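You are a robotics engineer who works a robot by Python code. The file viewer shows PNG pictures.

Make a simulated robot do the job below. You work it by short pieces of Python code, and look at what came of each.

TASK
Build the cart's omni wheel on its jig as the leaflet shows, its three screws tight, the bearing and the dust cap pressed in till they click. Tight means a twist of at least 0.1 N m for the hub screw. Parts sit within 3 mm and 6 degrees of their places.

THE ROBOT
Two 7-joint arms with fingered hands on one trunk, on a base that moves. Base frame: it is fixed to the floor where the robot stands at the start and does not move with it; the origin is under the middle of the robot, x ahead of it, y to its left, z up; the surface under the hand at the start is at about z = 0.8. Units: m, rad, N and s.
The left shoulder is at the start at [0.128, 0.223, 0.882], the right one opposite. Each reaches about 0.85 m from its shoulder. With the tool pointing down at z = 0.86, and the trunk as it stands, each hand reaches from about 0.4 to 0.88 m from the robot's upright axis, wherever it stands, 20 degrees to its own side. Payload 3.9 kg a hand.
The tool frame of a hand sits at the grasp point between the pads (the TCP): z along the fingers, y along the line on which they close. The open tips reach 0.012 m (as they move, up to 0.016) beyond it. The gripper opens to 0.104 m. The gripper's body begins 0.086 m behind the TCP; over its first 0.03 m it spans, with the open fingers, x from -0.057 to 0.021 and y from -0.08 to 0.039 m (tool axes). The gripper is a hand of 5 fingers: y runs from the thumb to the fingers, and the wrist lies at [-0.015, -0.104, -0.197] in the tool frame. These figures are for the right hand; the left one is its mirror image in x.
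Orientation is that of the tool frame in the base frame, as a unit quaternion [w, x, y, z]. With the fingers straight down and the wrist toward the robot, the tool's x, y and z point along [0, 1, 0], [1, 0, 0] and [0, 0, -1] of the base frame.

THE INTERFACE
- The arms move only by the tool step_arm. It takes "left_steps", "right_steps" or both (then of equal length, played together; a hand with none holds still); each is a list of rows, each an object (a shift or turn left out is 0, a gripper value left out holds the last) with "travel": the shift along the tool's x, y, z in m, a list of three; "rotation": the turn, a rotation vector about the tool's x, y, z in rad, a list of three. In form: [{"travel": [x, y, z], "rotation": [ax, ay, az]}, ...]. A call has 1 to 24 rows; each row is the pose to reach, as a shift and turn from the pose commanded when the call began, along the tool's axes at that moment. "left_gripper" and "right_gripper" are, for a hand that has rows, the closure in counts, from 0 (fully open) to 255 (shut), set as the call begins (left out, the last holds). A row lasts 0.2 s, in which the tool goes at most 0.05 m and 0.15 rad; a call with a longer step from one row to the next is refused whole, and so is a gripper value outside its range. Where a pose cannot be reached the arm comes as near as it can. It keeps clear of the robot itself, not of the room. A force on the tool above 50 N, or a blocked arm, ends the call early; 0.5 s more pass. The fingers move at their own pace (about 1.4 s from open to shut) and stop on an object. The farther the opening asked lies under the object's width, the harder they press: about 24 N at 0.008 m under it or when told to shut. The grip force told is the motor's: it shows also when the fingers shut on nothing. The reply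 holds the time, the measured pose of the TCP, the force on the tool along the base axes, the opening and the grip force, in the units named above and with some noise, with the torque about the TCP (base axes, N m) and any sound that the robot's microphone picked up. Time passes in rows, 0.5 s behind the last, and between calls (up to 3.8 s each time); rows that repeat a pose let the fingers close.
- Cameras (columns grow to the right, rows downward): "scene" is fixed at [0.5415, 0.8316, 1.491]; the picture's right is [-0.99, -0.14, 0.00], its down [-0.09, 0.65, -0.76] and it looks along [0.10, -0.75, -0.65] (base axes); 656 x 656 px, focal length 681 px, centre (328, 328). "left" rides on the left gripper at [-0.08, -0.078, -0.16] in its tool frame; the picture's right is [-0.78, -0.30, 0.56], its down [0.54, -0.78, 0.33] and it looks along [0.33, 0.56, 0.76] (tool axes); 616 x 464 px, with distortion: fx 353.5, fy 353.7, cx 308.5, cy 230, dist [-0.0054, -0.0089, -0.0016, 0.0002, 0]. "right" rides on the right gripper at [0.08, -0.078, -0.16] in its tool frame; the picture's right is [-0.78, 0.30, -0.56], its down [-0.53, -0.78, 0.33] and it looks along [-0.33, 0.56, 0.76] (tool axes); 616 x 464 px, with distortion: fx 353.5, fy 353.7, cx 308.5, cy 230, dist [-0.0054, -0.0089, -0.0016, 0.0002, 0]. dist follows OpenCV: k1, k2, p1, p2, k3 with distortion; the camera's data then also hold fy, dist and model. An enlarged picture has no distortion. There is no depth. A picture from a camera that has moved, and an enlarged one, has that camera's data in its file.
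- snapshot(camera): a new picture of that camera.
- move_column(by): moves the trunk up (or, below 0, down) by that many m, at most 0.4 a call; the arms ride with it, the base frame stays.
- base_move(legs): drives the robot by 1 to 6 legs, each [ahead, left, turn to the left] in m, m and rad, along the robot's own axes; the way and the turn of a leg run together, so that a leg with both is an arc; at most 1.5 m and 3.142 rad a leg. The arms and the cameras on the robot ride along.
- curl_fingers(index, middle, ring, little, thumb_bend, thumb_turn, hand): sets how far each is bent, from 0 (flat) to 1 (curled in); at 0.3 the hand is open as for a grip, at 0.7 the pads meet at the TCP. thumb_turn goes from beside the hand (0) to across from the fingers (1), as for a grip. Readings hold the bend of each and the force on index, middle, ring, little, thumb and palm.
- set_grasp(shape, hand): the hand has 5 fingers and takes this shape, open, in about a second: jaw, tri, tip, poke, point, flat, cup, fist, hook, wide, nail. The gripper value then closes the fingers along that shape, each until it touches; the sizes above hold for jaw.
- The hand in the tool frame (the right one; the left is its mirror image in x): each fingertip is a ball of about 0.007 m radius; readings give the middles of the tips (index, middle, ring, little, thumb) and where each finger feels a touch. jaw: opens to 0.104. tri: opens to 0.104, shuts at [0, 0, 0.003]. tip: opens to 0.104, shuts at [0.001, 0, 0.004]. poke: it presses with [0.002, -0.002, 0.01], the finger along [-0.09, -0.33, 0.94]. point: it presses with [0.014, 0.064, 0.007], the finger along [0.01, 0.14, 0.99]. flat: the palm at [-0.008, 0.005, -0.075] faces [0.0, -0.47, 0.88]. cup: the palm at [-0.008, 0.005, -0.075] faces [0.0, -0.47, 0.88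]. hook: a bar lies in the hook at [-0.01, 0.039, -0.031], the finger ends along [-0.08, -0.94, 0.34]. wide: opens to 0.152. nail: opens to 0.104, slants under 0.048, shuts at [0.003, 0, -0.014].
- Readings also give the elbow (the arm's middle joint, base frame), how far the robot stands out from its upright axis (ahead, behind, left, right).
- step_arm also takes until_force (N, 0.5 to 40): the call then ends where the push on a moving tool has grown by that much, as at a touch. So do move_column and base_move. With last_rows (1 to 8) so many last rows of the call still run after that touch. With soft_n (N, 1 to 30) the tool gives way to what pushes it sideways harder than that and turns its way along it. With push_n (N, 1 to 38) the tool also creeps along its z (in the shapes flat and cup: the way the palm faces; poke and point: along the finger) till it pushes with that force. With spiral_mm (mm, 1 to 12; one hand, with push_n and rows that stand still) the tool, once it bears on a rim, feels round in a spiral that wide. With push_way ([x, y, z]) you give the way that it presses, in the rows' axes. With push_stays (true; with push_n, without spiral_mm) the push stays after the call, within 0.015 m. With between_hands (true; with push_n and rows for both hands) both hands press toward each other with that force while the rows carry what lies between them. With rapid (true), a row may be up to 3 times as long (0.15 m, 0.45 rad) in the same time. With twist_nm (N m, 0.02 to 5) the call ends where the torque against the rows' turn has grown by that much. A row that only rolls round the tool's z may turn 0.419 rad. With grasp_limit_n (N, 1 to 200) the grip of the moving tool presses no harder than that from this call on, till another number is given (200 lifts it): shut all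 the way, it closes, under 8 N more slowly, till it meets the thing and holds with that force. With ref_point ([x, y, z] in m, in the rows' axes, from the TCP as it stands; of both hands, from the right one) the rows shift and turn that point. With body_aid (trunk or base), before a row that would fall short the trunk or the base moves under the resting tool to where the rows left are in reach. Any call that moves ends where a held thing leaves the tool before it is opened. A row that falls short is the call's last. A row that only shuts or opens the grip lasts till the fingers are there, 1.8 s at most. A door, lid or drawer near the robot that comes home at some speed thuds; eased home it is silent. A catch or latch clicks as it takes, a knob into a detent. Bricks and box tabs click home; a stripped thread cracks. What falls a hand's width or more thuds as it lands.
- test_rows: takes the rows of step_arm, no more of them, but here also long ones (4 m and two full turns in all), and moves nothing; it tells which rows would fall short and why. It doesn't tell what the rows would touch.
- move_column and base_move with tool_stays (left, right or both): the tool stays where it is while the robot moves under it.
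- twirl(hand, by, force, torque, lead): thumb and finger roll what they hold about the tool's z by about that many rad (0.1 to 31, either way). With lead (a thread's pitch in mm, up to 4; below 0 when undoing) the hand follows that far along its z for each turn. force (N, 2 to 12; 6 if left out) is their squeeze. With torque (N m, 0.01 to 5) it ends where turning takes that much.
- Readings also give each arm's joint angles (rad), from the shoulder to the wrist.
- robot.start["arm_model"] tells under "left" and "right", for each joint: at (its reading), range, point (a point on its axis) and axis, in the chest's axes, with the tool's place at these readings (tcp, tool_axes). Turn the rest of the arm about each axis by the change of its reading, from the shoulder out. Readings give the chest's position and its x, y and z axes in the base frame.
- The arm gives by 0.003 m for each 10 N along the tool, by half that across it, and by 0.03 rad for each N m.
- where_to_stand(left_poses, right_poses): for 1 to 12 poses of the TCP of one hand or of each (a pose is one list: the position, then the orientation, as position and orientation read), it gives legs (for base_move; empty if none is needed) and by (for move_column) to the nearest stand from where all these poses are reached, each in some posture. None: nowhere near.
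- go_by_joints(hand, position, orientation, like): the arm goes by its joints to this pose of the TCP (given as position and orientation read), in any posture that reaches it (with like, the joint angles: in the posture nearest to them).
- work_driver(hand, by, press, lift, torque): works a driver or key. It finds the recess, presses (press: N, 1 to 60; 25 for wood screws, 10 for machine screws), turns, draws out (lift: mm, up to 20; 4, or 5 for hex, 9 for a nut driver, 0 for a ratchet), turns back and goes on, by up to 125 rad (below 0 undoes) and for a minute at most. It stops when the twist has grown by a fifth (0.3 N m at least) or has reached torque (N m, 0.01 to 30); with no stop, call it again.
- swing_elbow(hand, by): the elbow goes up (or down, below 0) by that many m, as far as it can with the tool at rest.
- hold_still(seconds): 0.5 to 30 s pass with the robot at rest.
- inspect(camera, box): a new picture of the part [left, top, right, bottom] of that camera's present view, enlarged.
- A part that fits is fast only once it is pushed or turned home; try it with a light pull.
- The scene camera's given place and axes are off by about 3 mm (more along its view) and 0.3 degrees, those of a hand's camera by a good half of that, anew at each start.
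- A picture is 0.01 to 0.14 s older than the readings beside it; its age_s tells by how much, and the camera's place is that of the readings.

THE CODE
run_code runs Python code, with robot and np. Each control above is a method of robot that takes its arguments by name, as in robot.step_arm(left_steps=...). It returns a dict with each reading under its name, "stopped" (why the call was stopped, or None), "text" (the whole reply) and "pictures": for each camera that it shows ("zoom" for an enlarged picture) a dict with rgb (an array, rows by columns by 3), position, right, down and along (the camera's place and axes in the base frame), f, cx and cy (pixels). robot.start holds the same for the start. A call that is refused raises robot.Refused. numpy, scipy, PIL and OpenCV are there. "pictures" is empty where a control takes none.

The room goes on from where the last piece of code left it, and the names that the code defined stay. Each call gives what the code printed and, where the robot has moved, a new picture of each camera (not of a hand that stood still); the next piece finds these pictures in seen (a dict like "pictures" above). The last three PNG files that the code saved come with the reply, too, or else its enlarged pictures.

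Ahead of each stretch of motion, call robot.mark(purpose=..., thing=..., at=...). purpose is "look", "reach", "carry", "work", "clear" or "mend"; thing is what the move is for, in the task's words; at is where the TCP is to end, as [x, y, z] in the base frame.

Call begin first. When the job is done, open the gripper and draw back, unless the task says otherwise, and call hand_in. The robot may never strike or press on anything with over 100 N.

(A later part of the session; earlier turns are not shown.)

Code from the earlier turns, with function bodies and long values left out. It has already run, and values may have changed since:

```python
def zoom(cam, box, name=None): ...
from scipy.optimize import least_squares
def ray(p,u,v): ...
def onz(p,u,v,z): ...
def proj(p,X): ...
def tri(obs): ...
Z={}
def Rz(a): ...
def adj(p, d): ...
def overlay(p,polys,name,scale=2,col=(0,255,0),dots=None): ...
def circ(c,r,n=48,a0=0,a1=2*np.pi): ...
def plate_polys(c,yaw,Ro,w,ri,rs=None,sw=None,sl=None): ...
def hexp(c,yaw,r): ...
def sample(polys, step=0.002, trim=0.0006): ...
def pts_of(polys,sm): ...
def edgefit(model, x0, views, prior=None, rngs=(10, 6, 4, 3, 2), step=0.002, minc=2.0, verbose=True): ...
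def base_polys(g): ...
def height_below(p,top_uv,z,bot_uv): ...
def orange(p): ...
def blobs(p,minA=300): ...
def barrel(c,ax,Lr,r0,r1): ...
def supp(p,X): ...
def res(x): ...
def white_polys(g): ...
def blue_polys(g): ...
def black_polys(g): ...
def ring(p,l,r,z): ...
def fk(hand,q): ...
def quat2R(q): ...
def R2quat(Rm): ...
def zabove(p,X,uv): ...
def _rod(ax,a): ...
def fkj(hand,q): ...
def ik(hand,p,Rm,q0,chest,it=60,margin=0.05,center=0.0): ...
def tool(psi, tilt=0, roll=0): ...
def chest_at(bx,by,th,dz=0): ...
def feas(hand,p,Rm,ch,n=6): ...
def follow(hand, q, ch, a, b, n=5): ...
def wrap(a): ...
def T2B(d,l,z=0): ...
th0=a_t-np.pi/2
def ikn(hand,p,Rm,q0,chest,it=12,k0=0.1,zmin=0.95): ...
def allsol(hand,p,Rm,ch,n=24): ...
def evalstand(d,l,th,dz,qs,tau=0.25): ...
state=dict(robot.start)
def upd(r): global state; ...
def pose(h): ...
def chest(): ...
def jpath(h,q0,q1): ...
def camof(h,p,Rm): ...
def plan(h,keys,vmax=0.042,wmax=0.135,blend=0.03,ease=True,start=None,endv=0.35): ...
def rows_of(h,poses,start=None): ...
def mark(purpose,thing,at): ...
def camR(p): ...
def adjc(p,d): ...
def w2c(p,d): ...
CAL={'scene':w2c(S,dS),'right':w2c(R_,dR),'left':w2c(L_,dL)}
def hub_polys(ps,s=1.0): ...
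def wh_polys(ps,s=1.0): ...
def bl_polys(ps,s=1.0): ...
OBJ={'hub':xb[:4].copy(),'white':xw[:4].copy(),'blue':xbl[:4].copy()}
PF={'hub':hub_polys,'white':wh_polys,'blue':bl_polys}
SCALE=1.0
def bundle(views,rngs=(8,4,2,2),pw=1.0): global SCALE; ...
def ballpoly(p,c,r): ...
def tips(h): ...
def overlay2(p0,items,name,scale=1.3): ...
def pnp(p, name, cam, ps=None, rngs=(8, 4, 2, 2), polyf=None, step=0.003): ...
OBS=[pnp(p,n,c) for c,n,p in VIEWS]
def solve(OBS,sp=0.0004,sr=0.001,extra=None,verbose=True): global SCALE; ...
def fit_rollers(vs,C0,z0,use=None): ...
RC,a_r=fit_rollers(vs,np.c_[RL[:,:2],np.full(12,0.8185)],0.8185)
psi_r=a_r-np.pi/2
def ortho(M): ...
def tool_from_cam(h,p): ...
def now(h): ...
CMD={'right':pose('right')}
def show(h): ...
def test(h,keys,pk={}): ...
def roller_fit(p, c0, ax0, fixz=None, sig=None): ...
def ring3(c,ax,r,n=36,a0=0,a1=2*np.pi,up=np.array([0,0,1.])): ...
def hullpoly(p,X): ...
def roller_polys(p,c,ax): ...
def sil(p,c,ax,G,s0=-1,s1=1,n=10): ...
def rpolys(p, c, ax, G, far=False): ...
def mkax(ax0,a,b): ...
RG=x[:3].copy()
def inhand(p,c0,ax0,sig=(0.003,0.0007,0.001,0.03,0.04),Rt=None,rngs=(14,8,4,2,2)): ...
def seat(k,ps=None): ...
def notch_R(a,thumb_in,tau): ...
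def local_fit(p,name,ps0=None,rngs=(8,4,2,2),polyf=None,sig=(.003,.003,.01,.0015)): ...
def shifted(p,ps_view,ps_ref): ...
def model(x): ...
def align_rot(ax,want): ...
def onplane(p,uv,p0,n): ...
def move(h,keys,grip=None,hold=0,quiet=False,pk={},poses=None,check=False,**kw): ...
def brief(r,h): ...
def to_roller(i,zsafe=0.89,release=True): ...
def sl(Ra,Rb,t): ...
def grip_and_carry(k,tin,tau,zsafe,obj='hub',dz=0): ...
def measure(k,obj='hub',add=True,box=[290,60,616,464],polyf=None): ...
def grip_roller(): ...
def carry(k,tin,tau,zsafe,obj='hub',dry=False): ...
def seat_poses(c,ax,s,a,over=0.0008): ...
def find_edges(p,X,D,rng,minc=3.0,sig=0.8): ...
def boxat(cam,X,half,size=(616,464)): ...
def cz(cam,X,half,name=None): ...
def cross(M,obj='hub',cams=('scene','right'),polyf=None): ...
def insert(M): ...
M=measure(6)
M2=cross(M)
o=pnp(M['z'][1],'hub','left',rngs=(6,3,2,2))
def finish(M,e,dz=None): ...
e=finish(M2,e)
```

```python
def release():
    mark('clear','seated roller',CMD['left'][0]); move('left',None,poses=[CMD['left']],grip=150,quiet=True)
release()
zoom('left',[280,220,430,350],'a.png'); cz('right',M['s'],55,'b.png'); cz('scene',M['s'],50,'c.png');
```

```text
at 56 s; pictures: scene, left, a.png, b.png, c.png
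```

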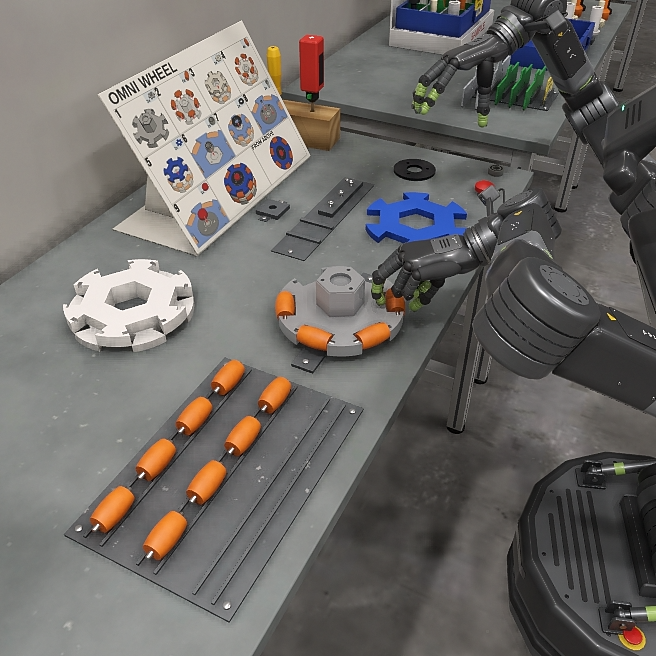

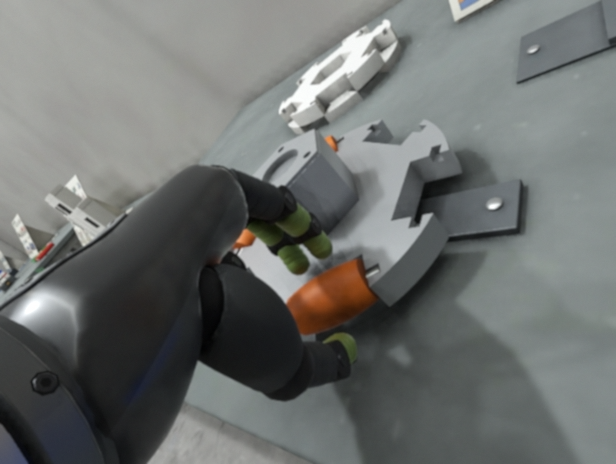

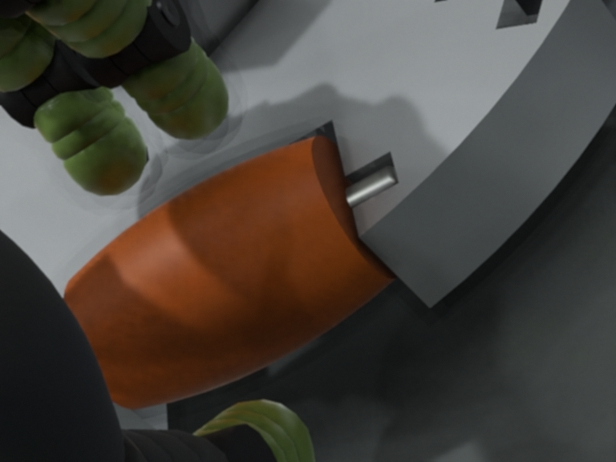

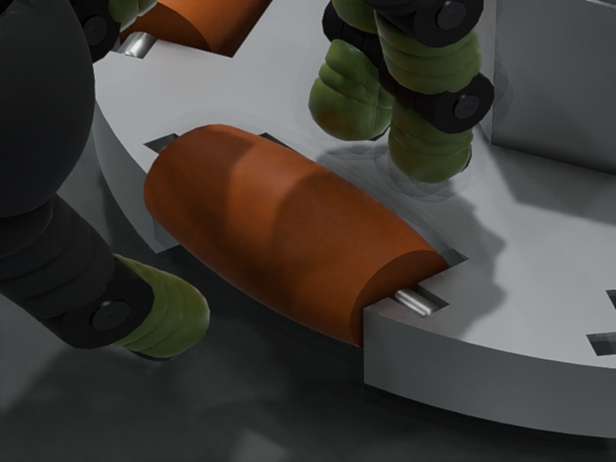

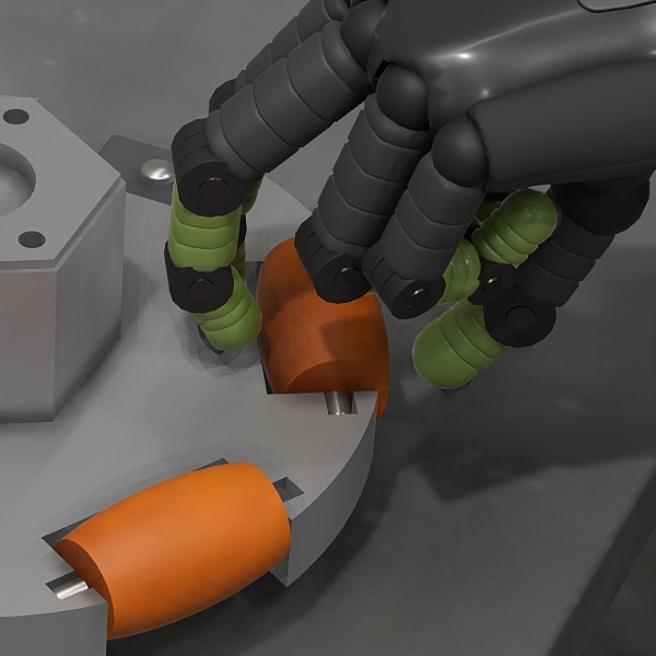

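```python
def to_roller(i,zsafe=0.89):
    p0,R0=CMD['left']; g=RC[i]+[0,0,0.0095]; Rg=tool(psi_r)
    keys=[(p0+[0,0,0.03]-0.006*R0[:,2],R0),(np.r_[p0[:2]*0.85+g[:2]*0.15,zsafe],sl(R0,Rg,0.15)),(np.r_[p0[:2]*0.12+g[:2]*0.88,max(0.89,zsafe-0.02)],sl(R0,Rg,0.92)),(g+[0,0,0.03],Rg),(g,Rg)]
    ps=plan('left',keys,start=CMD['left'],vmax=0.04,wmax=0.145,blend=0.015,endv=0.25)
    mark('reach','next roller',g)
    return move('left',None,poses=ps,check=True)
cin=np.array([-0.0015,-0.001,0.0085])
r=to_roller(4); show('left')
grip_roller(); carry(8,True,0.27,0.925); show('left'); M=measure(8); M2=cross(M)
```

```text
t=58.3 stop= p=[0.7062 0.2107 0.8264] F=[-0.1, -0.3, -0.2] T=[0.03, -0.01, -0.01] w=0.0423 gf=0.0 ff=[0.0, 0.0, 0.0, 0.1, 0.1, 0.0]
now [0.708  0.2103 0.8279] off cmd mm [ 3.  -1.3  0.2] mrad [ 1.5  1.6 -0.4]
t=60.0 stop= p=[0.7062 0.2106 0.8267] F=[0.8, 0.4, -0.2] T=[0.01, -0.06, 0.03] w=0.0246 gf=8.3 ff=[3.9, 3.2, 0.0, 0.0, 5.8, 0.0]
   | left_mean force: [0.63, -0.19, 0.09]
   | left_touch: [[-0.0091, 0.0126, 0.004], [0.0076, 0.0117, 0.0037], -, -, [-0.0001, -0.0158, 0.0052]]
t=61.9 stop=stopped in row 7 (left hand): the held thing left the tool;  p=[0.6755 0.1235 0.9245] F=[0.4, 0.7, 0.5] T=[-0.01, -0.02, -0.01] w=0.0042 gf=0.0 ff=[0.0, 0.1, 0.0, 0.0, 0.0, 0.1]
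now [0.6771 0.1201 0.9241] off cmd mm [ 1.6 -3.4 -0.4] mrad [ 0.7 -0.3  0. ]
n [159, 412] rms 0.1992626142294152
n [17] rms 0.5154058688797657
plate [-0.5274 -1.4495  1.2346  0.2907] in tool [-1.5441 -1.4242  9.3635] [ 1.      0.0006 -0.0005] 
roller-seat (radial,tang,up) mm [-194.1645   -1.0841   83.4869] axis [-0.8734  0.4842  0.051 ]
n [427] rms 0.28429168524599363
n [532] rms 0.2395751396941433
n [3, 18, 7] rms 0.5083070683548445
change [-0.1485  0.1062 -0.4679] roller-seat [-194.3129   -0.9779   83.019 ] [-0.8571  0.5042  0.1058]
at 64 s; pictures: scene, left, a.png, b.png, c.png
```

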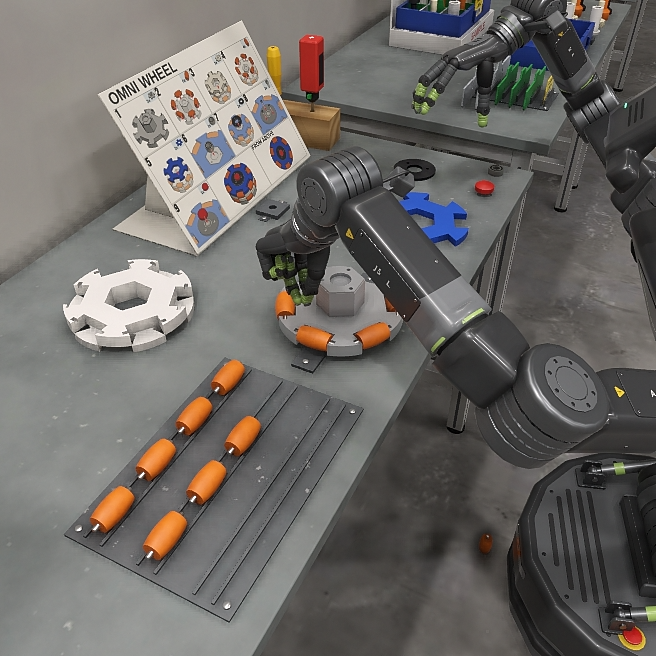

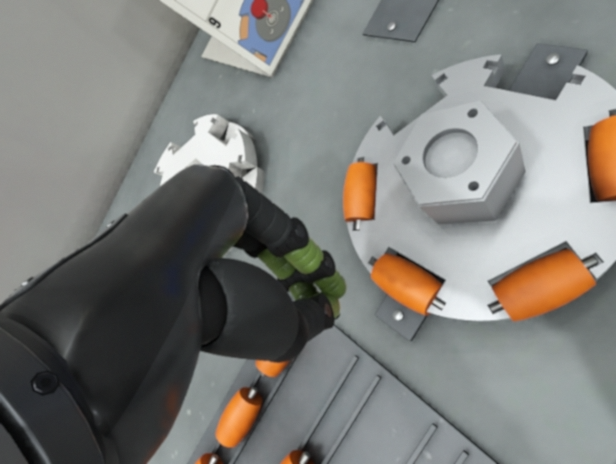

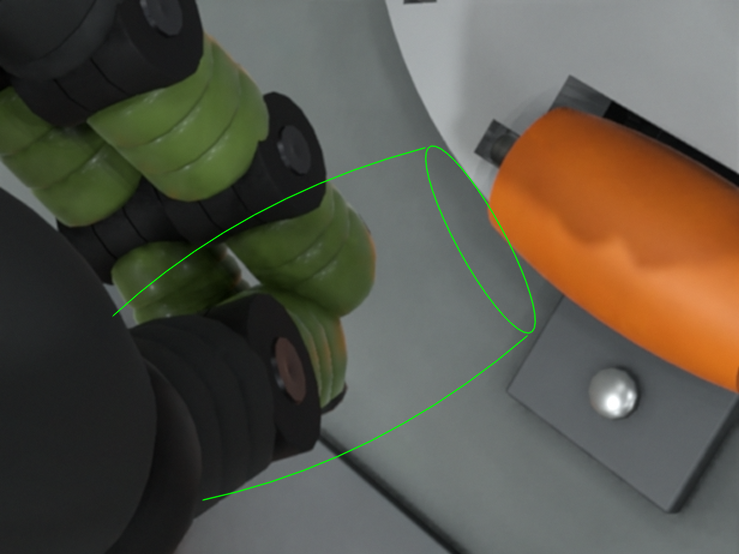

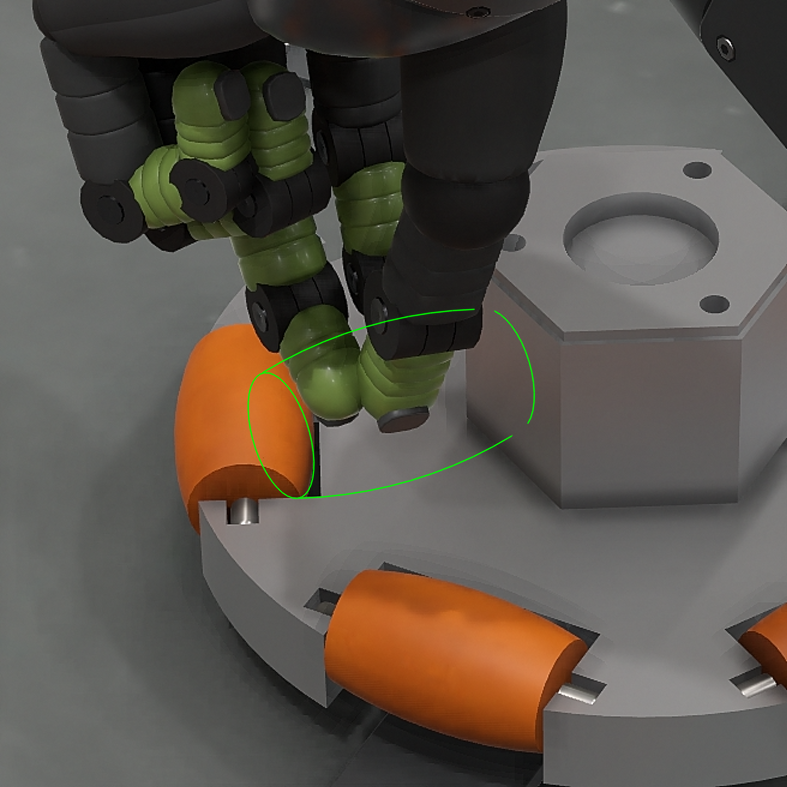

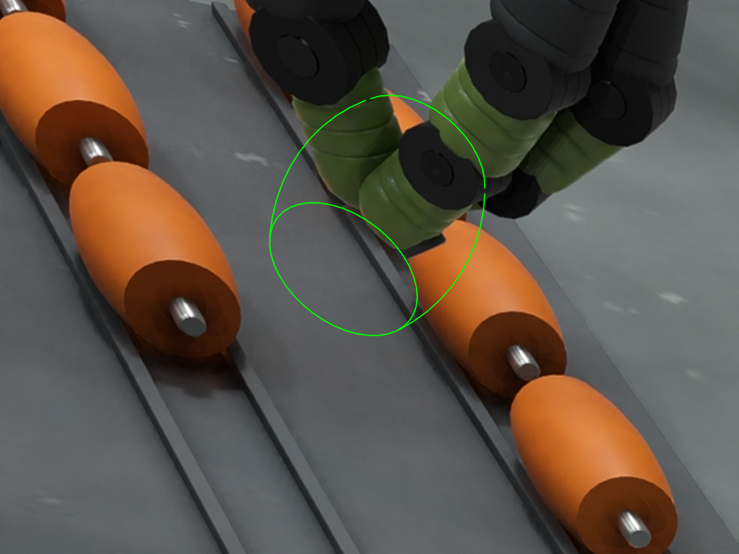

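```python
print(state['text'])
zf=adjc(zoom('scene',[440,490,550,600],'a.png'),CAL['scene'])
b=blobs(zf,200); print([(x['c'],x['A']) for x in b])
F=onz(zf,*b[0]['c'],0.015); print(F)
for ps,tl in[(0,0),(0,-0.6),(np.pi/2,-0.6),(-np.pi/2,-0.6),(np.pi,-0.6),(0,-0.3)]:
    for h in('left','right'):
        r=robot.where_to_stand(**{h+'_poses':[list(map(float,F+[0,0,0.005]))+R2quat(tool(ps,tl))]}); print(h,ps,tl,r['text'])
```

```text
clock: 61.9
left_position: [0.6755, 0.1235, 0.9245]
left_orientation: [-0.048, 0.932, 0.359, 0.008]
left_ft_force: [0.4, 0.7, 0.5]
left_torque: [-0.01, -0.02, -0.01]
left_grip_width: 0.0042
left_finger_force: 0.0
left_shape: tri
left_bend: [0.68, 0.7, 0.95, 0.96, 0.67, 1.0]
left_finger forces: [0.0, 0.1, 0.0, 0.0, 0.0, 0.1]
left_fingertips: [[-0.009, 0.0099, 0.0044], [0.009, 0.0072, 0.0044], [0.0247, -0.0075, -0.0551], [0.0365, -0.009, -0.0618], [-0.0001, -0.0116, 0.0029]]
left_joint angles: [2.379, 0.492, -1.421, 1.155, 1.778, -1.438, -0.119]
left_elbow: [0.4016, 0.3621, 1.0011]
right_position: [0.4883, -0.3088, 1.0018]
right_orientation: [-0.013, 0.546, 0.816, 0.191]
right_ft_force: [-0.9, 0.6, -0.9]
right_torque: [0.01, -0.01, -0.03]
right_grip_width: 0.1036
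right_finger_force: 0.1
right_shape: jaw
right_bend: [0.3, 0.3, 0.3, 0.3, 0.3, 0.97]
right_finger forces: [0.1, 0.0, 0.0, 0.0, 0.0, 0.0]
right_fingertips: [[0.0054, 0.0579, 0.0025], [-0.0113, 0.0595, 0.0038], [-0.0282, 0.0594, -0.0005], [-0.0436, 0.0577, -0.019], [-0.0004, -0.0587, 0.0016]]
right_joint angles: [2.37, 1.379, -1.035, 1.878, -1.225, 1.41, -2.768]
right_elbow: [0.1952, -0.5428, 0.9258]
left joints allow a turn about the tool's z of: [0.873, -2.269]
trunk travel left (down, up): [-0.044, 0.348]
robot x, y, heading: [0.0007, -0.0008, 0.001]
stands out: [0.739, 0.458, 0.433, 0.61]
chest position: [0.0925, -0.0003, 0.9037]
chest axes: [[0.9097, 0.0002, -0.4153], [-0.0001, 1.0, 0.0001], [0.4153, 0.0, 0.9097]]
stopped in row 7 (left hand): the held thing left the tool; the commanded pose is now the measured one
[(array([272.0825, 320.3155]), np.int64(7131)), (array([459.4261, 350.3556]), np.int64(2694))]
[ 0.2963 -0.1224  0.015 ]
left 0 0 legs: None
by: None
right 0 0 legs: None
by: None
left 0 -0.6 legs: None
by: None
right 0 -0.6 legs: None
by: None
left 1.5707963267948966 -0.6 legs: None
by: None
right 1.5707963267948966 -0.6 legs: None
by: None
left -1.5707963267948966 -0.6 legs: None
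by: None
right -1.5707963267948966 -0.6 legs: None
by: None
left 3.141592653589793 -0.6 legs: None
by: None
right 3.141592653589793 -0.6 legs: None
by: None
left 0 -0.3 legs: None
by: None
right 0 -0.3 legs: None
by: None
at 64 s; pictures: scene, a.png
```

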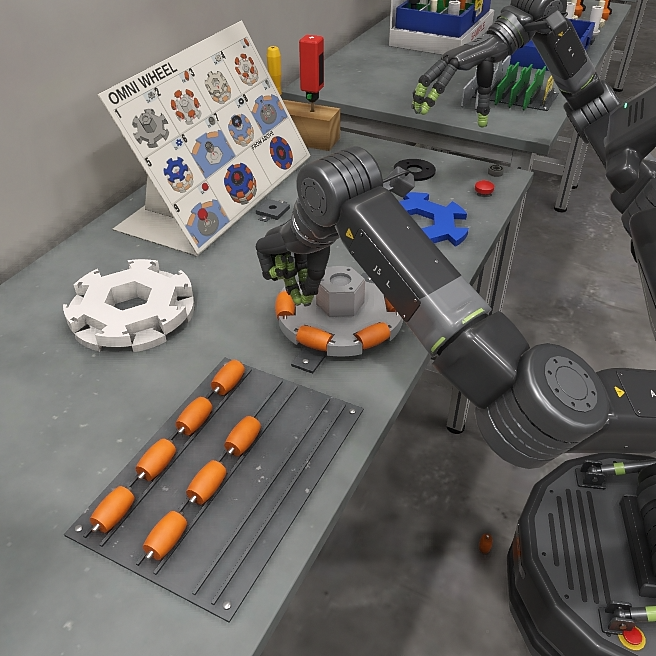

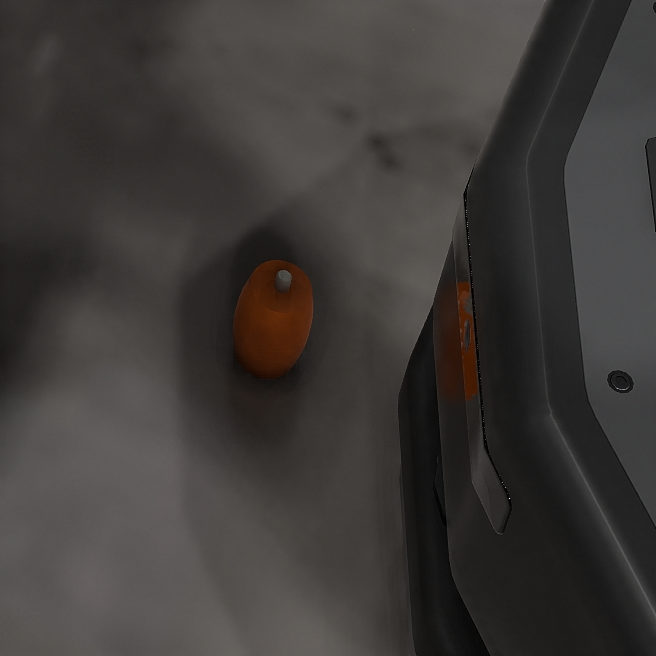

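```python
mark('mend','fallen roller: wait till it lies still',CMD['left'][0])
r=upd(robot.hold_still(seconds=4)); brief(r,'left')
p=robot.snapshot(camera='scene')['pictures']['scene']
print([(x['c'].round(),x['A']) for x in blobs(p,30)])
```

```text
t=68.2 stop= p=[0.6768 0.124  0.9229] F=[0.2, 0.5, -0.3] T=[0.0, -0.03, -0.04] w=0.0 gf=8.5 ff=[0.0, 0.1, 0.1, 0.1, 0.1, 0.0]
   | left_mean force: [0.02, 0.14, -0.1]
[(array([579.,   8.]), np.int64(109)), (array([606.,  10.]), np.int64(112)), (array([310.,  63.]), np.int64(1177)), (array([275.,  68.]), np.int64(417)), (array([309., 118.]), np.int64(239)), (array([317., 143.]), np.int64(159)), (array([484., 187.]), np.int64(219)), (array([202., 214.]), np.int64(63)), (array([285., 304.]), np.int64(395)), (array([390., 306.]), np.int64(73)), (array([373., 335.]), np.int64(601)), (array([313., 338.]), np.int64(642)), (array([228., 377.]), np.int64(718)), (array([194., 415.]), np.int64(848)), (array([243., 435.]), np.int64(884)), (array([156., 459.]), np.int64(975)), (array([207., 481.]), np.int64(1036)), (array([112., 509.]), np.int64(1172)), (array([165., 535.]), np.int64(1238)), (array([485., 544.]), np.int64(186)), (array([632., 636.]), np.int64(314))]
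at 68 s; pictures: scene
```

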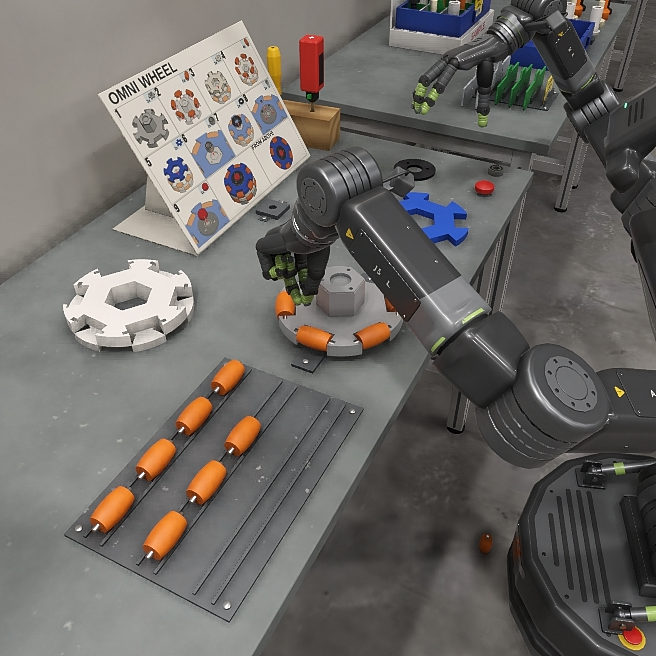

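```python
zf=adjc(zoom('scene',[455,513,515,573],'a.png'),CAL['scene'])
b=max(blobs(zf,200),key=lambda b:b['A'])
def resf(x): return supp(zf,barrel(x[:3],np.array([x[3],x[4]+1e-6,1]),*RG))-b['h']
o=least_squares(resf,np.r_[onz(zf,*b['c'],0.025),0,0],x_scale=[1e-3]*3+[.02]*2); print(o.x,np.std(o.fun))
F=onz(zf,*b['c'],0.028); print(F)
for z in(0.03,0.05,0.08,0.12,0.2,0.3):
  for ps,tl in[(0,-0.48),(np.pi/2,-0.4),(-np.pi/2,-0.5),(np.pi,-0.5)]:
    r=robot.where_to_stand(left_poses=[[float(F[0]),float(F[1]),z]+R2quat(tool(ps,tl))]); print(z,round(ps,1),tl,r['text'].replace('\n',' '))
```

```text
[ 0.2971 -0.1189  0.0211  0.0001 -0.0037] 0.2123514062570664
[ 0.2984 -0.1139  0.028 ]
0.03 0 -0.48 legs: None by: None
0.03 1.6 -0.4 legs: None by: None
0.03 -1.6 -0.5 legs: None by: None
0.03 3.1 -0.5 legs: None by: None
0.05 0 -0.48 legs: None by: None
0.05 1.6 -0.4 legs: None by: None
0.05 -1.6 -0.5 legs: None by: None
0.05 3.1 -0.5 legs: None by: None
0.08 0 -0.48 legs: [[0.0, -0.15, 0.0], [0.0, 0.0, -0.524]] by: 0.0
0.08 1.6 -0.4 legs: [[0.075, -0.375, 0.0]] by: 0.0
0.08 -1.6 -0.5 legs: [[0.075, -0.375, 0.0]] by: 0.0
0.08 3.1 -0.5 legs: [[0.0, -0.3, 0.0], [0.0, 0.0, -0.262]] by: 0.0
0.12 0 -0.48 legs: [[0.0, -0.15, 0.0], [0.0, 0.0, -0.524]] by: 0.0
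0.12 1.6 -0.4 legs: [[0.075, -0.375, 0.0]] by: 0.0
0.12 -1.6 -0.5 legs: [[0.075, -0.375, 0.0]] by: 0.0
0.12 3.1 -0.5 legs: [[0.0, -0.3, 0.0], [0.0, 0.0, -0.262]] by: 0.0
0.2 0 -0.48 legs: [[0.0, -0.225, 0.0]] by: 0.0
0.2 1.6 -0.4 legs: [[0.0, -0.225, 0.0]] by: 0.0
0.2 -1.6 -0.5 legs: [[0.0, -0.15, 0.0], [0.0, 0.0, -0.262]] by: 0.0
0.2 3.1 -0.5 legs: [[0.0, -0.3, 0.0]] by: 0.0
0.3 0 -0.48 legs: [[0.0, -0.075, 0.0]] by: 0.0
0.3 1.6 -0.4 legs: [[0.0, -0.075, 0.0]] by: 0.0
0.3 -1.6 -0.5 legs: [[0.0, -0.075, 0.0]] by: 0.0
0.3 3.1 -0.5 legs: [[0.0, -0.075, 0.0]] by: 0.0
at 68 s; pictures: scene, a.png
```

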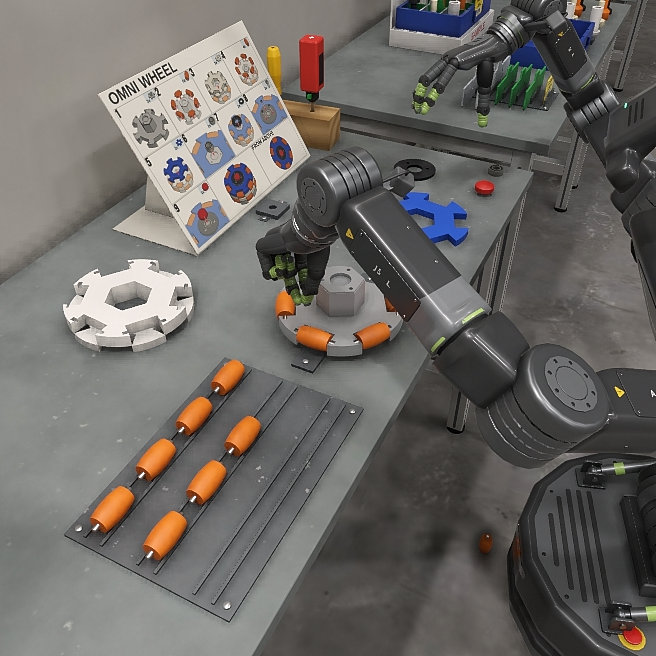

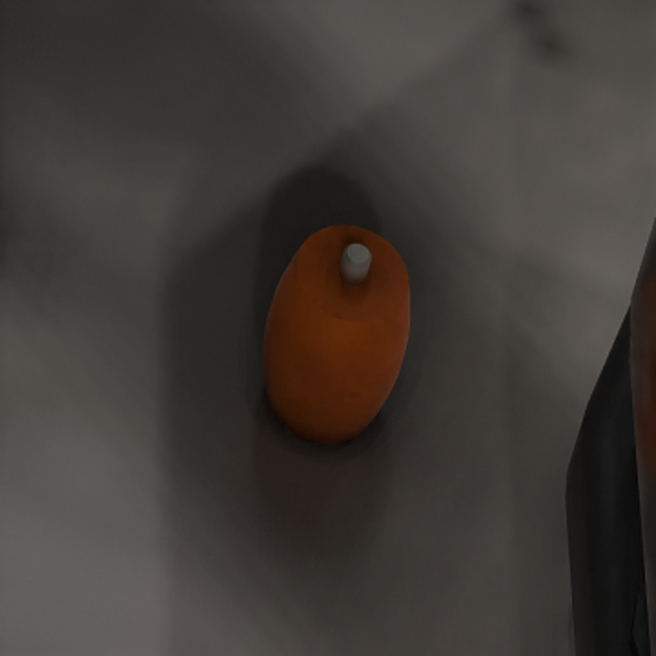

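```python
zb=adjc(zoom('scene',[436,436,656,656],'a.png'),CAL['scene'])
sca=adjc(robot.snapshot(camera='scene')['pictures']['scene'],CAL['scene'])
for z in(0.2,0.25,0.3,0.35,0.4): print(z,onz(sca,590,470,z),onz(sca,618,617,z),onz(sca,542,552,z))
print(robot.start['stands out'])
import inspect as _i
print(robot.test_rows(right_steps=[{'travel':[0,0,0.01]}]).keys())
```

```text
0.2 [ 0.0805 -0.2311  0.2   ] [0.079  0.1233 0.2   ] [0.2112 0.0008 0.2   ]
0.25 [ 0.0985 -0.1899  0.25  ] [0.0971 0.1508 0.25  ] [0.2241 0.0331 0.25  ]
0.3 [ 0.1165 -0.1486  0.3   ] [0.1151 0.1783 0.3   ] [0.237  0.0653 0.3   ]
0.35 [ 0.1344 -0.1073  0.35  ] [0.1331 0.2057 0.35  ] [0.2499 0.0976 0.35  ]
0.4 [ 0.1524 -0.0661  0.4   ] [0.1512 0.2332 0.4   ] [0.2628 0.1298 0.4   ]
[0.509, 0.459, 0.511, 0.394]
dict_keys(['stopped', 'text', 'every row is in reach', 'right fingertips at the last pose, as now bent (base frame)', 'pictures'])
at 68 s; pictures: scene, a.png
```

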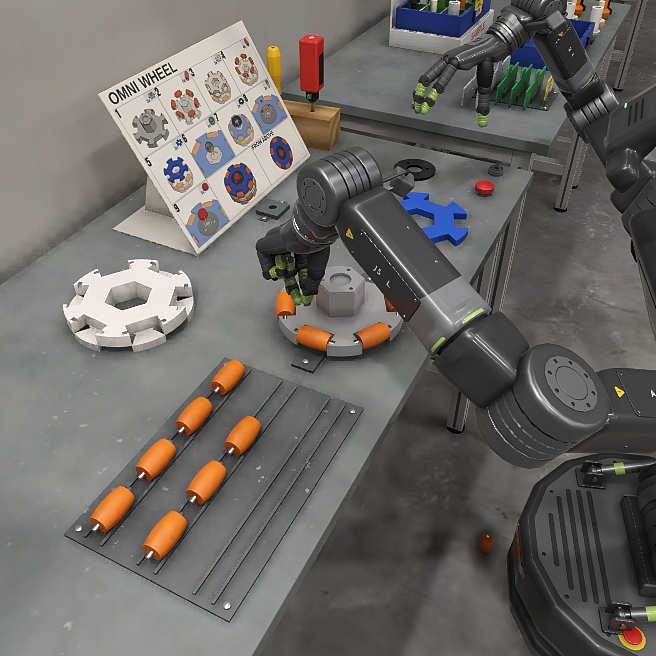

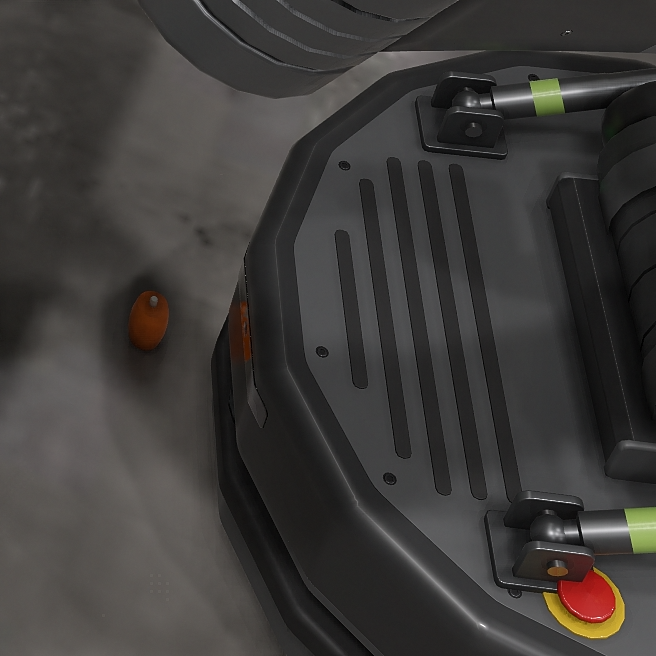

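```python
for z in(0.24,0.26):
    print(z,np.array([onz(zb,*q,z)[:2] for q in[(520,55),(400,75),(310,145),(272,240),(283,365),(352,500),(520,625)]]).round(3).tolist())
for z in(0.05,0.1): print(z,np.array([onz(zb,*q,z)[:2] for q in[(213,350),(220,520),(290,650)]]).round(3).tolist())
def probe(h,keys):
    r=robot.test_rows(**{h+'_steps':rows_of(h,keys,CMD[h])}); return r['text'].split('\n')[0]
CMD['right']=pose('right')
for (x,y) in[(0.24,-0.2),(0.24,-0.26),(0.24,-0.32),(0.2,-0.32),(0.28,-0.24),(0.13,-0.36)]:
    for ps,tl in[(0,-0.2),(0,-0.45),(-1.0,-0.2),(-1.57,-0.1)]:
        Rm=tool(ps,tl)
        keys=[(np.array([0.45,-0.45,0.8]),tool(ps/2,tl/2)),(np.array([x+0.1,y-0.08,0.45]),Rm),(np.array([x+0.02,y,0.2]),Rm),(np.array([x,y,0.12]),Rm),(np.array([x,y,0.08]),Rm),(np.array([x,y,0.04]),Rm)]
        print(x,y,ps,tl,probe('right',keys)[:260])
```

```text
0.24 [[0.042, -0.25], [0.136, -0.218], [0.21, -0.142], [0.245, -0.055], [0.245, 0.044], [0.209, 0.135], [0.117, 0.202]]
0.26 [[0.05, -0.233], [0.143, -0.201], [0.216, -0.126], [0.249, -0.04], [0.25, 0.057], [0.215, 0.146], [0.124, 0.212]]
0.05 [[0.253, -0.081], [0.256, 0.058], [0.213, 0.147]]
0.1 [[0.263, -0.049], [0.266, 0.085], [0.224, 0.171]]
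0.24 -0.2 0 -0.2 right hand would fall short: row 3, 4, 5, 6 (row 3: joint 5 at its end (1 is at the shoulder); short by 0.261 m and 0.0 rad; no clear posture reaches the last pose from here; with body_aid the robot looks for a place from which the rows are in reach)
0.24 -0.2 0 -0.45 right hand would fall short: row 3, 4, 5, 6 (row 3: joint 5 at its end (1 is at the shoulder); short by 0.112 m and 0.0 rad; no clear posture reaches the last pose from here; with body_aid the robot looks for a place from which the rows are in reach)
0.24 -0.2 -1.0 -0.2 right hand would fall short: row 2, 4, 5, 6 (row 2: joint 4 at its end (1 is at the shoulder); short by 0.191 m and 0.244 rad; no clear posture reaches the last pose from here; with body_aid the robot looks for a place from which the rows are in reach)
0.24 -0.2 -1.57 -0.1 right hand would fall short: row 4, 5, 6 (row 4: the arm would meet the robot's body; short by 0.021 m and 0.0 rad; no clear posture reaches the last pose from here; with body_aid the robot looks for a place from which the rows are in reach)
0.24 -0.26 0 -0.2 right hand would fall short: row 3, 4, 5, 6 (row 3: joint 5, 7 at its end (1 is at the shoulder); short by 0.144 m and 0.0 rad; no clear posture reaches the last pose from here; with body_aid the robot looks for a place from which the rows are in reach)
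0.24 -0.26 0 -0.45 right hand would fall short: row 3, 4, 5, 6 (row 3: joint 5 at its end (1 is at the shoulder); short by 0.067 m and 0.0 rad; no clear posture reaches the last pose from here; with body_aid the robot looks for a place from which the rows are in reach)
0.24 -0.26 -1.0 -0.2 right hand would fall short: row 6 (row 6: the arm would meet the robot's body; short by 0.028 m and 0.0 rad; no clear posture reaches the last pose from here; with body_aid the robot looks for a place from which the rows are in reach)
0.24 -0.26 -1.57 -0.1 right hand would fall short: row 5, 6 (row 5: the arm would meet the robot's body; short by 0.005 m and 0.0 rad; no clear posture reaches the last pose from here; with body_aid the robot looks for a place from which the rows are in reach)
0.24 -0.32 0 -0.2 right hand would fall short: row 6 (row 6: the arm is stretched; short by 0.012 m and 0.0 rad; no clear posture reaches the last pose from here; with body_aid the robot looks for a place from which the rows are in reach)
0.24 -0.32 0 -0.45 right hand would fall short: row 6 (row 6: the arm is stretched; short by 0.014 m and 0.0 rad; no clear posture reaches the last pose from here; with body_aid the robot looks for a place from which the rows are in reach)
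0.24 -0.32 -1.0 -0.2 right hand would fall short: row 3, 4, 5, 6 (row 3: joint 5 at its end (1 is at the shoulder); short by 0.219 m and 0.017 rad; no clear posture reaches the last pose from here; with body_aid the robot looks for a place from which the rows are in reach)
0.24 -0.32 -1.57 -0.1 right hand would fall short: row 6 (row 6: the arm is stretched; short by 0.014 m and 0.0 rad; no clear posture reaches the last pose from here; with body_aid the robot looks for a place from which the rows are in reach)
0.2 -0.32 0 -0.2 right hand would fall short: row 6 (row 6: the arm is stretched; short by 0.01 m and 0.0 rad; no clear posture reaches the last pose from here; with body_aid the robot looks for a place from which the rows are in reach)
0.2 -0.32 0 -0.45 right hand would fall short: row 6 (row 6: the arm is stretched; short by 0.006 m and 0.0 rad; no clear posture reaches the last pose from here; with body_aid the robot looks for a place from which the rows are in reach)
0.2 -0.32 -1.0 -0.2 right hand would fall short: row 3, 4, 5, 6 (row 3: joint 5 at its end (1 is at the shoulder); short by 0.272 m and 0.0 rad; no clear posture reaches the last pose from here; with body_aid the robot looks for a place from which the rows are in reach)
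0.2 -0.32 -1.57 -0.1 right hand would fall short: row 6 (row 6: the arm would meet the robot's body; short by 0.014 m and 0.0 rad; no clear posture reaches the last pose from here; with body_aid the robot looks for a place from which the rows are in reach)
0.28 -0.24 0 -0.2 right hand would fall short: row 3, 4, 5, 6 (row 3: joint 5 at its end (1 is at the shoulder); short by 0.171 m and 0.017 rad; no clear posture reaches the last pose from here; with body_aid the robot looks for a place from which the rows are in reach)
0.28 -0.24 0 -0.45 right hand would fall short: row 3, 4, 5, 6 (row 3: joint 5 at its end (1 is at the shoulder); short by 0.028 m and 0.0 rad; no clear posture reaches the last pose from here; with body_aid the robot looks for a place from which the rows are in reach)
0.28 -0.24 -1.0 -0.2 right hand would fall short: row 6 (row 6: joint 4 at its end (1 is at the shoulder); short by 0.008 m and 0.0 rad; no clear posture reaches the last pose from here; with body_aid the robot looks for a place from which the rows are in reach)
0.28 -0.24 -1.57 -0.1 right hand would fall short: row 6 (row 6: the arm is stretched; short by 0.025 m and 0.0 rad; no clear posture reaches the last pose from here; with body_aid the robot looks for a place from which the rows are in reach)
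0.13 -0.36 0 -0.2 right hand would fall short: row 6 (row 6: the arm is stretched; short by 0.021 m and 0.0 rad; no clear posture reaches the last pose from here; with body_aid the robot looks for a place from which the rows are in reach)
0.13 -0.36 0 -0.45 right hand would fall short: row 6 (row 6: the arm is stretched; short by 0.009 m and 0.0 rad; no clear posture reaches the last pose from here; with body_aid the robot looks for a place from which the rows are in reach)
0.13 -0.36 -1.0 -0.2 right hand would fall short: row 3, 4, 5, 6 (row 3: joint 5 at its end (1 is at the shoulder); short by 0.273 m and 0.0 rad; no clear posture reaches the last pose from here; with body_aid the robot looks for a place from which the rows are in reach)
0.13 -0.36 -1.57 -0.1 right hand would fall short: row 2, 3, 6 (row 2: joint 4 at its end (1 is at the shoulder); short by 0.24 m and 0.454 rad; no clear posture reaches the last pose from here; with body_aid the robot looks for a place from which the rows are in reach)
at 68 s; pictures: scene
```

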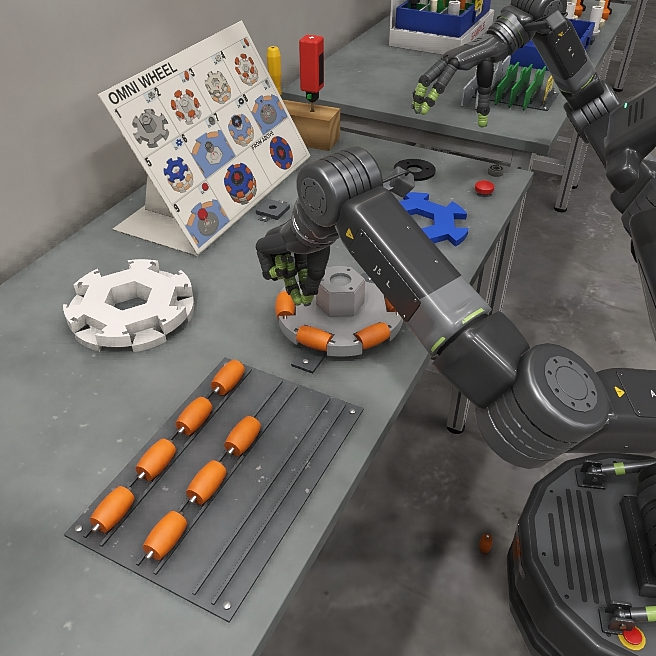

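```python
def evalstand2(d,l,th,dz):
    b=T2B(d,l); ch=chest_at(b[0],b[1],th,dz); h='left'
    pk=(T2B(0.63,0.5,0.88),th0,0)
    q0,e,pts=ikn(h,pk[0],tool(th0),[2.4,0.8,-1.4,2.0,1.57,-1.56,0.9],ch,it=40)
    print('stand',d,l,dz,'roller in robot frame',(Rz(th).T@(F-b)).round(3))
    for k in(8,10,1,3,5,7,9,11):
        s,a=seat(k); p=s+[0,0,0.03+0.033*(k%2)]; o=[]
        for ps,tl in((a,-0.4),(a+np.pi,0.45)):
            dp=wrap(ps-th0)
            if abs(dp)>2.7: continue
            q,e,m,pts=follow(h,q0,ch,pk,(p,th0+dp,tl),n=8)
            o.append(f"{'in' if tl<0 else 'out'}({round(np.degrees(dp))}) {m if e<1.5e-3 else -e*10:.2f} q4={q[3]:.2f} ez={pts[3][2]:.2f}")
        print('  ',k,o)
    f=lambda r: (round(r[2] if r[1]<1.5e-3 else -r[1]*10,2),round(r[0][3],2))
    print('   W',[f(follow(h,q0,ch,pk,(np.r_[OBJ['white'][:2],zz],np.radians(an),0))) for an in(6.3,-53.7) for zz in(0.82,0.90)],'Wplace',[f(follow(h,q0,ch,pk,(np.r_[OBJ['hub'][:2],0.86],np.radians(an),0))) for an in(-19,41,-79)])
    print('   R',[f(follow(h,q0,ch,pk,(RC[i],th0,0),3)) for i in(0,4,5,7,8,11)])
evalstand2(0.10,0.29,th0,0); evalstand2(0.09,0.27,th0,0)
```

```text
stand 0.1 0.29 0 roller in robot frame [ 0.219 -0.3    0.028]
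   8 ['in(-90) 0.25 q4=1.10 ez=1.02', 'out(90) -1.16 q4=1.20 ez=1.09']
   10 ['in(-30) 0.33 q4=1.03 ez=1.02', 'out(150) -1.65 q4=0.83 ez=1.06']
   1 ['in(60) 0.20 q4=1.41 ez=1.08', 'out(-120) 0.12 q4=1.23 ez=0.95']
   3 ['in(120) -0.43 q4=1.47 ez=1.14', 'out(-60) 0.21 q4=2.31 ez=0.98']
   5 ['out(0) 0.17 q4=2.19 ez=1.12']
   7 ['in(-120) 0.26 q4=1.17 ez=1.03', 'out(60) -0.60 q4=1.37 ez=1.12']
   9 ['in(-60) 0.23 q4=0.91 ez=1.03', 'out(120) -1.51 q4=0.99 ez=1.09']
   11 ['in(0) 0.35 q4=1.06 ez=1.05']
   W [(np.float64(0.35), np.float64(0.55)), (np.float64(-0.22), np.float64(0.29)), (np.float64(0.52), np.float64(0.55)), (np.float64(-0.18), np.float64(0.28))] Wplace [(np.float64(0.37), np.float64(1.82)), (np.float64(0.1), np.float64(1.39)), (np.float64(0.53), np.float64(1.82))]
   R [(np.float64(0.03), np.float64(2.49)), (np.float64(0.25), np.float64(2.27)), (np.float64(0.22), np.float64(2.3)), (np.float64(0.39), np.float64(2.13)), (np.float64(0.45), np.float64(2.01)), (np.float64(0.37), np.float64(1.89))]
stand 0.09 0.27 0 roller in robot frame [ 0.229 -0.28   0.028]
   8 ['in(-90) 0.30 q4=1.13 ez=1.02', 'out(90) -1.05 q4=1.19 ez=1.09']
   10 ['in(-30) 0.38 q4=1.05 ez=1.02', 'out(150) -1.58 q4=0.84 ez=1.06']
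   1 ['in(60) 0.20 q4=1.41 ez=1.08', 'out(-120) 0.12 q4=1.18 ez=0.95']
   3 ['in(120) -0.37 q4=1.50 ez=1.14', 'out(-60) 0.23 q4=2.29 ez=0.98']
   5 ['out(0) 0.19 q4=2.24 ez=1.11']
   7 ['in(-120) 0.32 q4=1.21 ez=1.03', 'out(60) -0.46 q4=1.37 ez=1.12']
   9 ['in(-60) 0.28 q4=0.95 ez=1.03', 'out(120) -1.45 q4=1.00 ez=1.09']
   11 ['in(0) 0.35 q4=1.07 ez=1.05']
   W [(np.float64(0.36), np.float64(0.49)), (np.float64(-0.11), np.float64(0.34)), (np.float64(0.39), np.float64(0.42)), (np.float64(-0.15), np.float64(0.34))] Wplace [(np.float64(0.38), np.float64(1.85)), (np.float64(0.11), np.float64(1.43)), (np.float64(0.53), np.float64(1.82))]
   R [(np.float64(0.04), np.float64(2.48)), (np.float64(0.26), np.float64(2.25)), (np.float64(0.26), np.float64(2.26)), (np.float64(0.43), np.float64(2.06)), (np.float64(0.45), np.float64(1.99)), (np.float64(0.37), np.float64(1.82))]
at 68 s; pictures: none, as the robot has not moved
```

```python
def arc_leg(dx,dy,th):
    if abs(th)<1e-6: return [dx,dy,0.0]
    V=np.array([[np.sin(th),-(1-np.cos(th))],[1-np.cos(th),np.sin(th)]])/th
    return [*map(float,np.linalg.solve(V,[dx,dy])),float(th)]
bA=T2B(0.115,0.30); legs=[[0.03,0.17,0.0],arc_leg(bA[0]-0.03,bA[1]-0.17,th0)]; print(bA,legs)
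pl=bA+Rz(th0)@pose('left')[0]
mark('reach','rollers and white plate: a nearer stand',pl)
r=upd(robot.base_move(legs=legs)); print(r['text'])
```

```text
[0.2068 0.2459 0.    ] [[0.03, 0.17, 0.0], [0.16255048871228064, 0.10462543648591406, -0.33335788713091685]]
clock: 71.2
left_position: [0.8862, 0.1398, 0.9228]
left_orientation: [-0.047, 0.978, 0.203, 0.015]
left_ft_force: [0.4, 0.0, -0.9]
left_torque: [0.02, -0.01, 0.01]
left_grip_width: 0.0
left_finger_force: 8.3
left_shape: tri
left_bend: [0.71, 0.71, 1.0, 1.0, 0.71, 1.0]
left_finger forces: [0.0, 0.0, 0.0, 0.1, 0.0, 0.0]
left_fingertips: [[-0.009, 0.0027, 0.0031], [0.0094, 0.0013, 0.0023], [0.0255, -0.005, -0.0659], [0.037, -0.0046, -0.0704], [0.0003, -0.0048, 0.0008]]
left_joint angles: [2.379, 0.492, -1.421, 1.155, 1.778, -1.438, -0.117]
left_elbow: [0.7012, 0.4544, 1.0024]
right_position: [0.5704, -0.2098, 0.9996]
right_orientation: [0.016, 0.673, 0.715, 0.191]
right_ft_force: [0.3, -0.5, -0.1]
right_torque: [0.01, 0.01, 0.01]
right_grip_width: 0.1039
right_finger_force: 0.1
right_shape: jaw
right_bend: [0.3, 0.3, 0.3, 0.3, 0.3, 0.97]
right_finger forces: [0.1, 0.0, 0.1, 0.1, 0.1, 0.1]
right_fingertips: [[0.0054, 0.0579, 0.0025], [-0.0113, 0.0595, 0.0038], [-0.0282, 0.0594, -0.0005], [-0.0436, 0.0577, -0.019], [-0.0004, -0.0587, 0.0016]]
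right_joint angles: [2.368, 1.379, -1.035, 1.878, -1.223, 1.41, -2.768]
right_elbow: [0.2193, -0.3332, 0.9252]
trunk travel left (down, up): [-0.044, 0.348]
robot x, y, heading: [0.2065, 0.2412, -0.325]
stands out: [0.74, 0.458, 0.431, 0.61]
chest position: [0.2951, 0.2102, 0.9026]
chest axes: [[0.8611, -0.2918, -0.4163], [0.3214, 0.947, 0.001], [0.3939, -0.1346, 0.9092]]
at 71 s; pictures: scene, right, left
```

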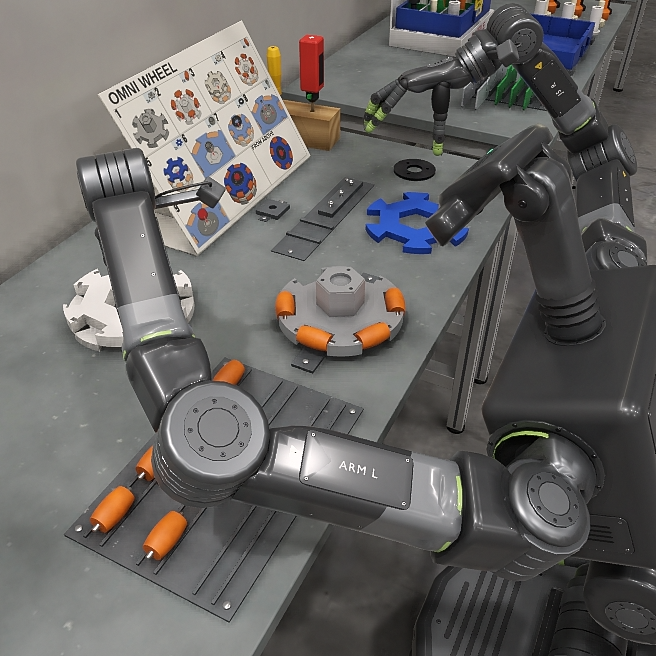

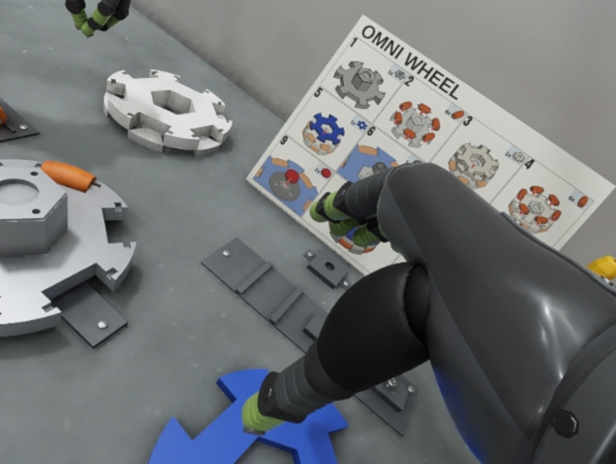

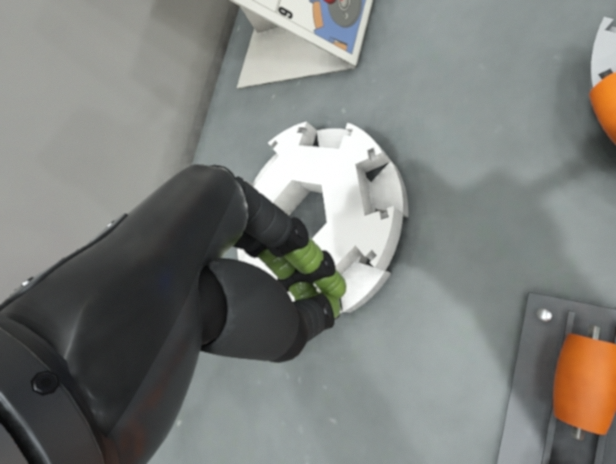

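```python
print(OBJ)
W0={k:v.copy() for k,v in OBJ.items()}; RC0,_ar=fit_rollers([dict(adjc(Z[n],CAL[c]),wt=w) for n,c,w in[('rS1','scene',.5),('rS2','scene',.5),('rR','right',.5),('rL','left',.5),('c2Lr','left',1)]],RC,0.8185); a_r0=_ar; F0=F.copy()
DRIFT=np.zeros(3)   # world -> reckoned: turn about the hub, then shift
def Wp(X,D=None):
    D=DRIFT if D is None else D; c=np.r_[W0['hub'][:2],0]
    return (np.array(X)-c)@Rz(D[2]).T+c+np.r_[D[:2],0]
def Wps(ps,D=None):
    D=DRIFT if D is None else D; X=Wp(np.r_[ps[:2],ps[3]],D); return np.array([X[0],X[1],ps[2]+D[2],ps[3]])
def cam(name,z):
    p=adjc(z,CAL[name])
    if name=='scene':
        p['position']=Wp(p['position'])
        for k in('right','down','along'): p[k]=Rz(DRIFT[2])@p[k]
    return p
def register(vs,rngs=(24,14,8,4,2,2),D0=None):
    def model(x): return [(dict(v),PF[n](Wps(W0[n],x[:3])+[0,0,0,x[3]],SCALE)) for n,v in vs]
    x=edgefit(model,np.r_[DRIFT if D0 is None else D0,0],[v for n,v in vs],rngs=rngs,step=0.003,prior=lambda x:x/np.array([.02,.02,.03,.001]))
    for (p,pl),n in zip(model(x),'abc'): overlay(p,pl,n+'.png',1.2)
    print('drift',x); return x[:3]
vs=[('hub',cam('right',zoom('right',[0,140,270,345]))),('white',cam('right',zoom('right',[70,30,270,180]))),('white',cam('left',zoom('left',[180,100,480,330])))]
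D=register(vs)
```

```text
{'hub': array([0.6401, 0.0205, 0.1934, 0.8341]), 'white': array([ 0.9696,  0.0444, -0.9363,  0.833 ]), 'blue': array([ 0.5341, -0.2756, -0.9944,  0.8132])}
[(0, 8), (0, 4), (0, 0), (0, 9), (0, 5), (0, 1), (0, 10), (0, 6), (0, 2), (1, 5), (1, 10), (1, 6), (1, 2), (1, 11), (1, 7), (1, 3), (2, 8), (2, 4), (2, 0), (3, 8), (3, 9), (3, 10), (3, 4), (3, 11), (3, 5), (3, 6), (3, 0), (3, 1), (4, 4), (4, 0)] 0.6441608550825008 [0.6339 0.2336 0.8187 1.2395] 71.02008970616023
n [223, 344, 223] rms 0.3806787559583536
drift [0.0013 0.0013 0.006  0.0013]
at 71 s; pictures: a.png, b.png, c.png
```

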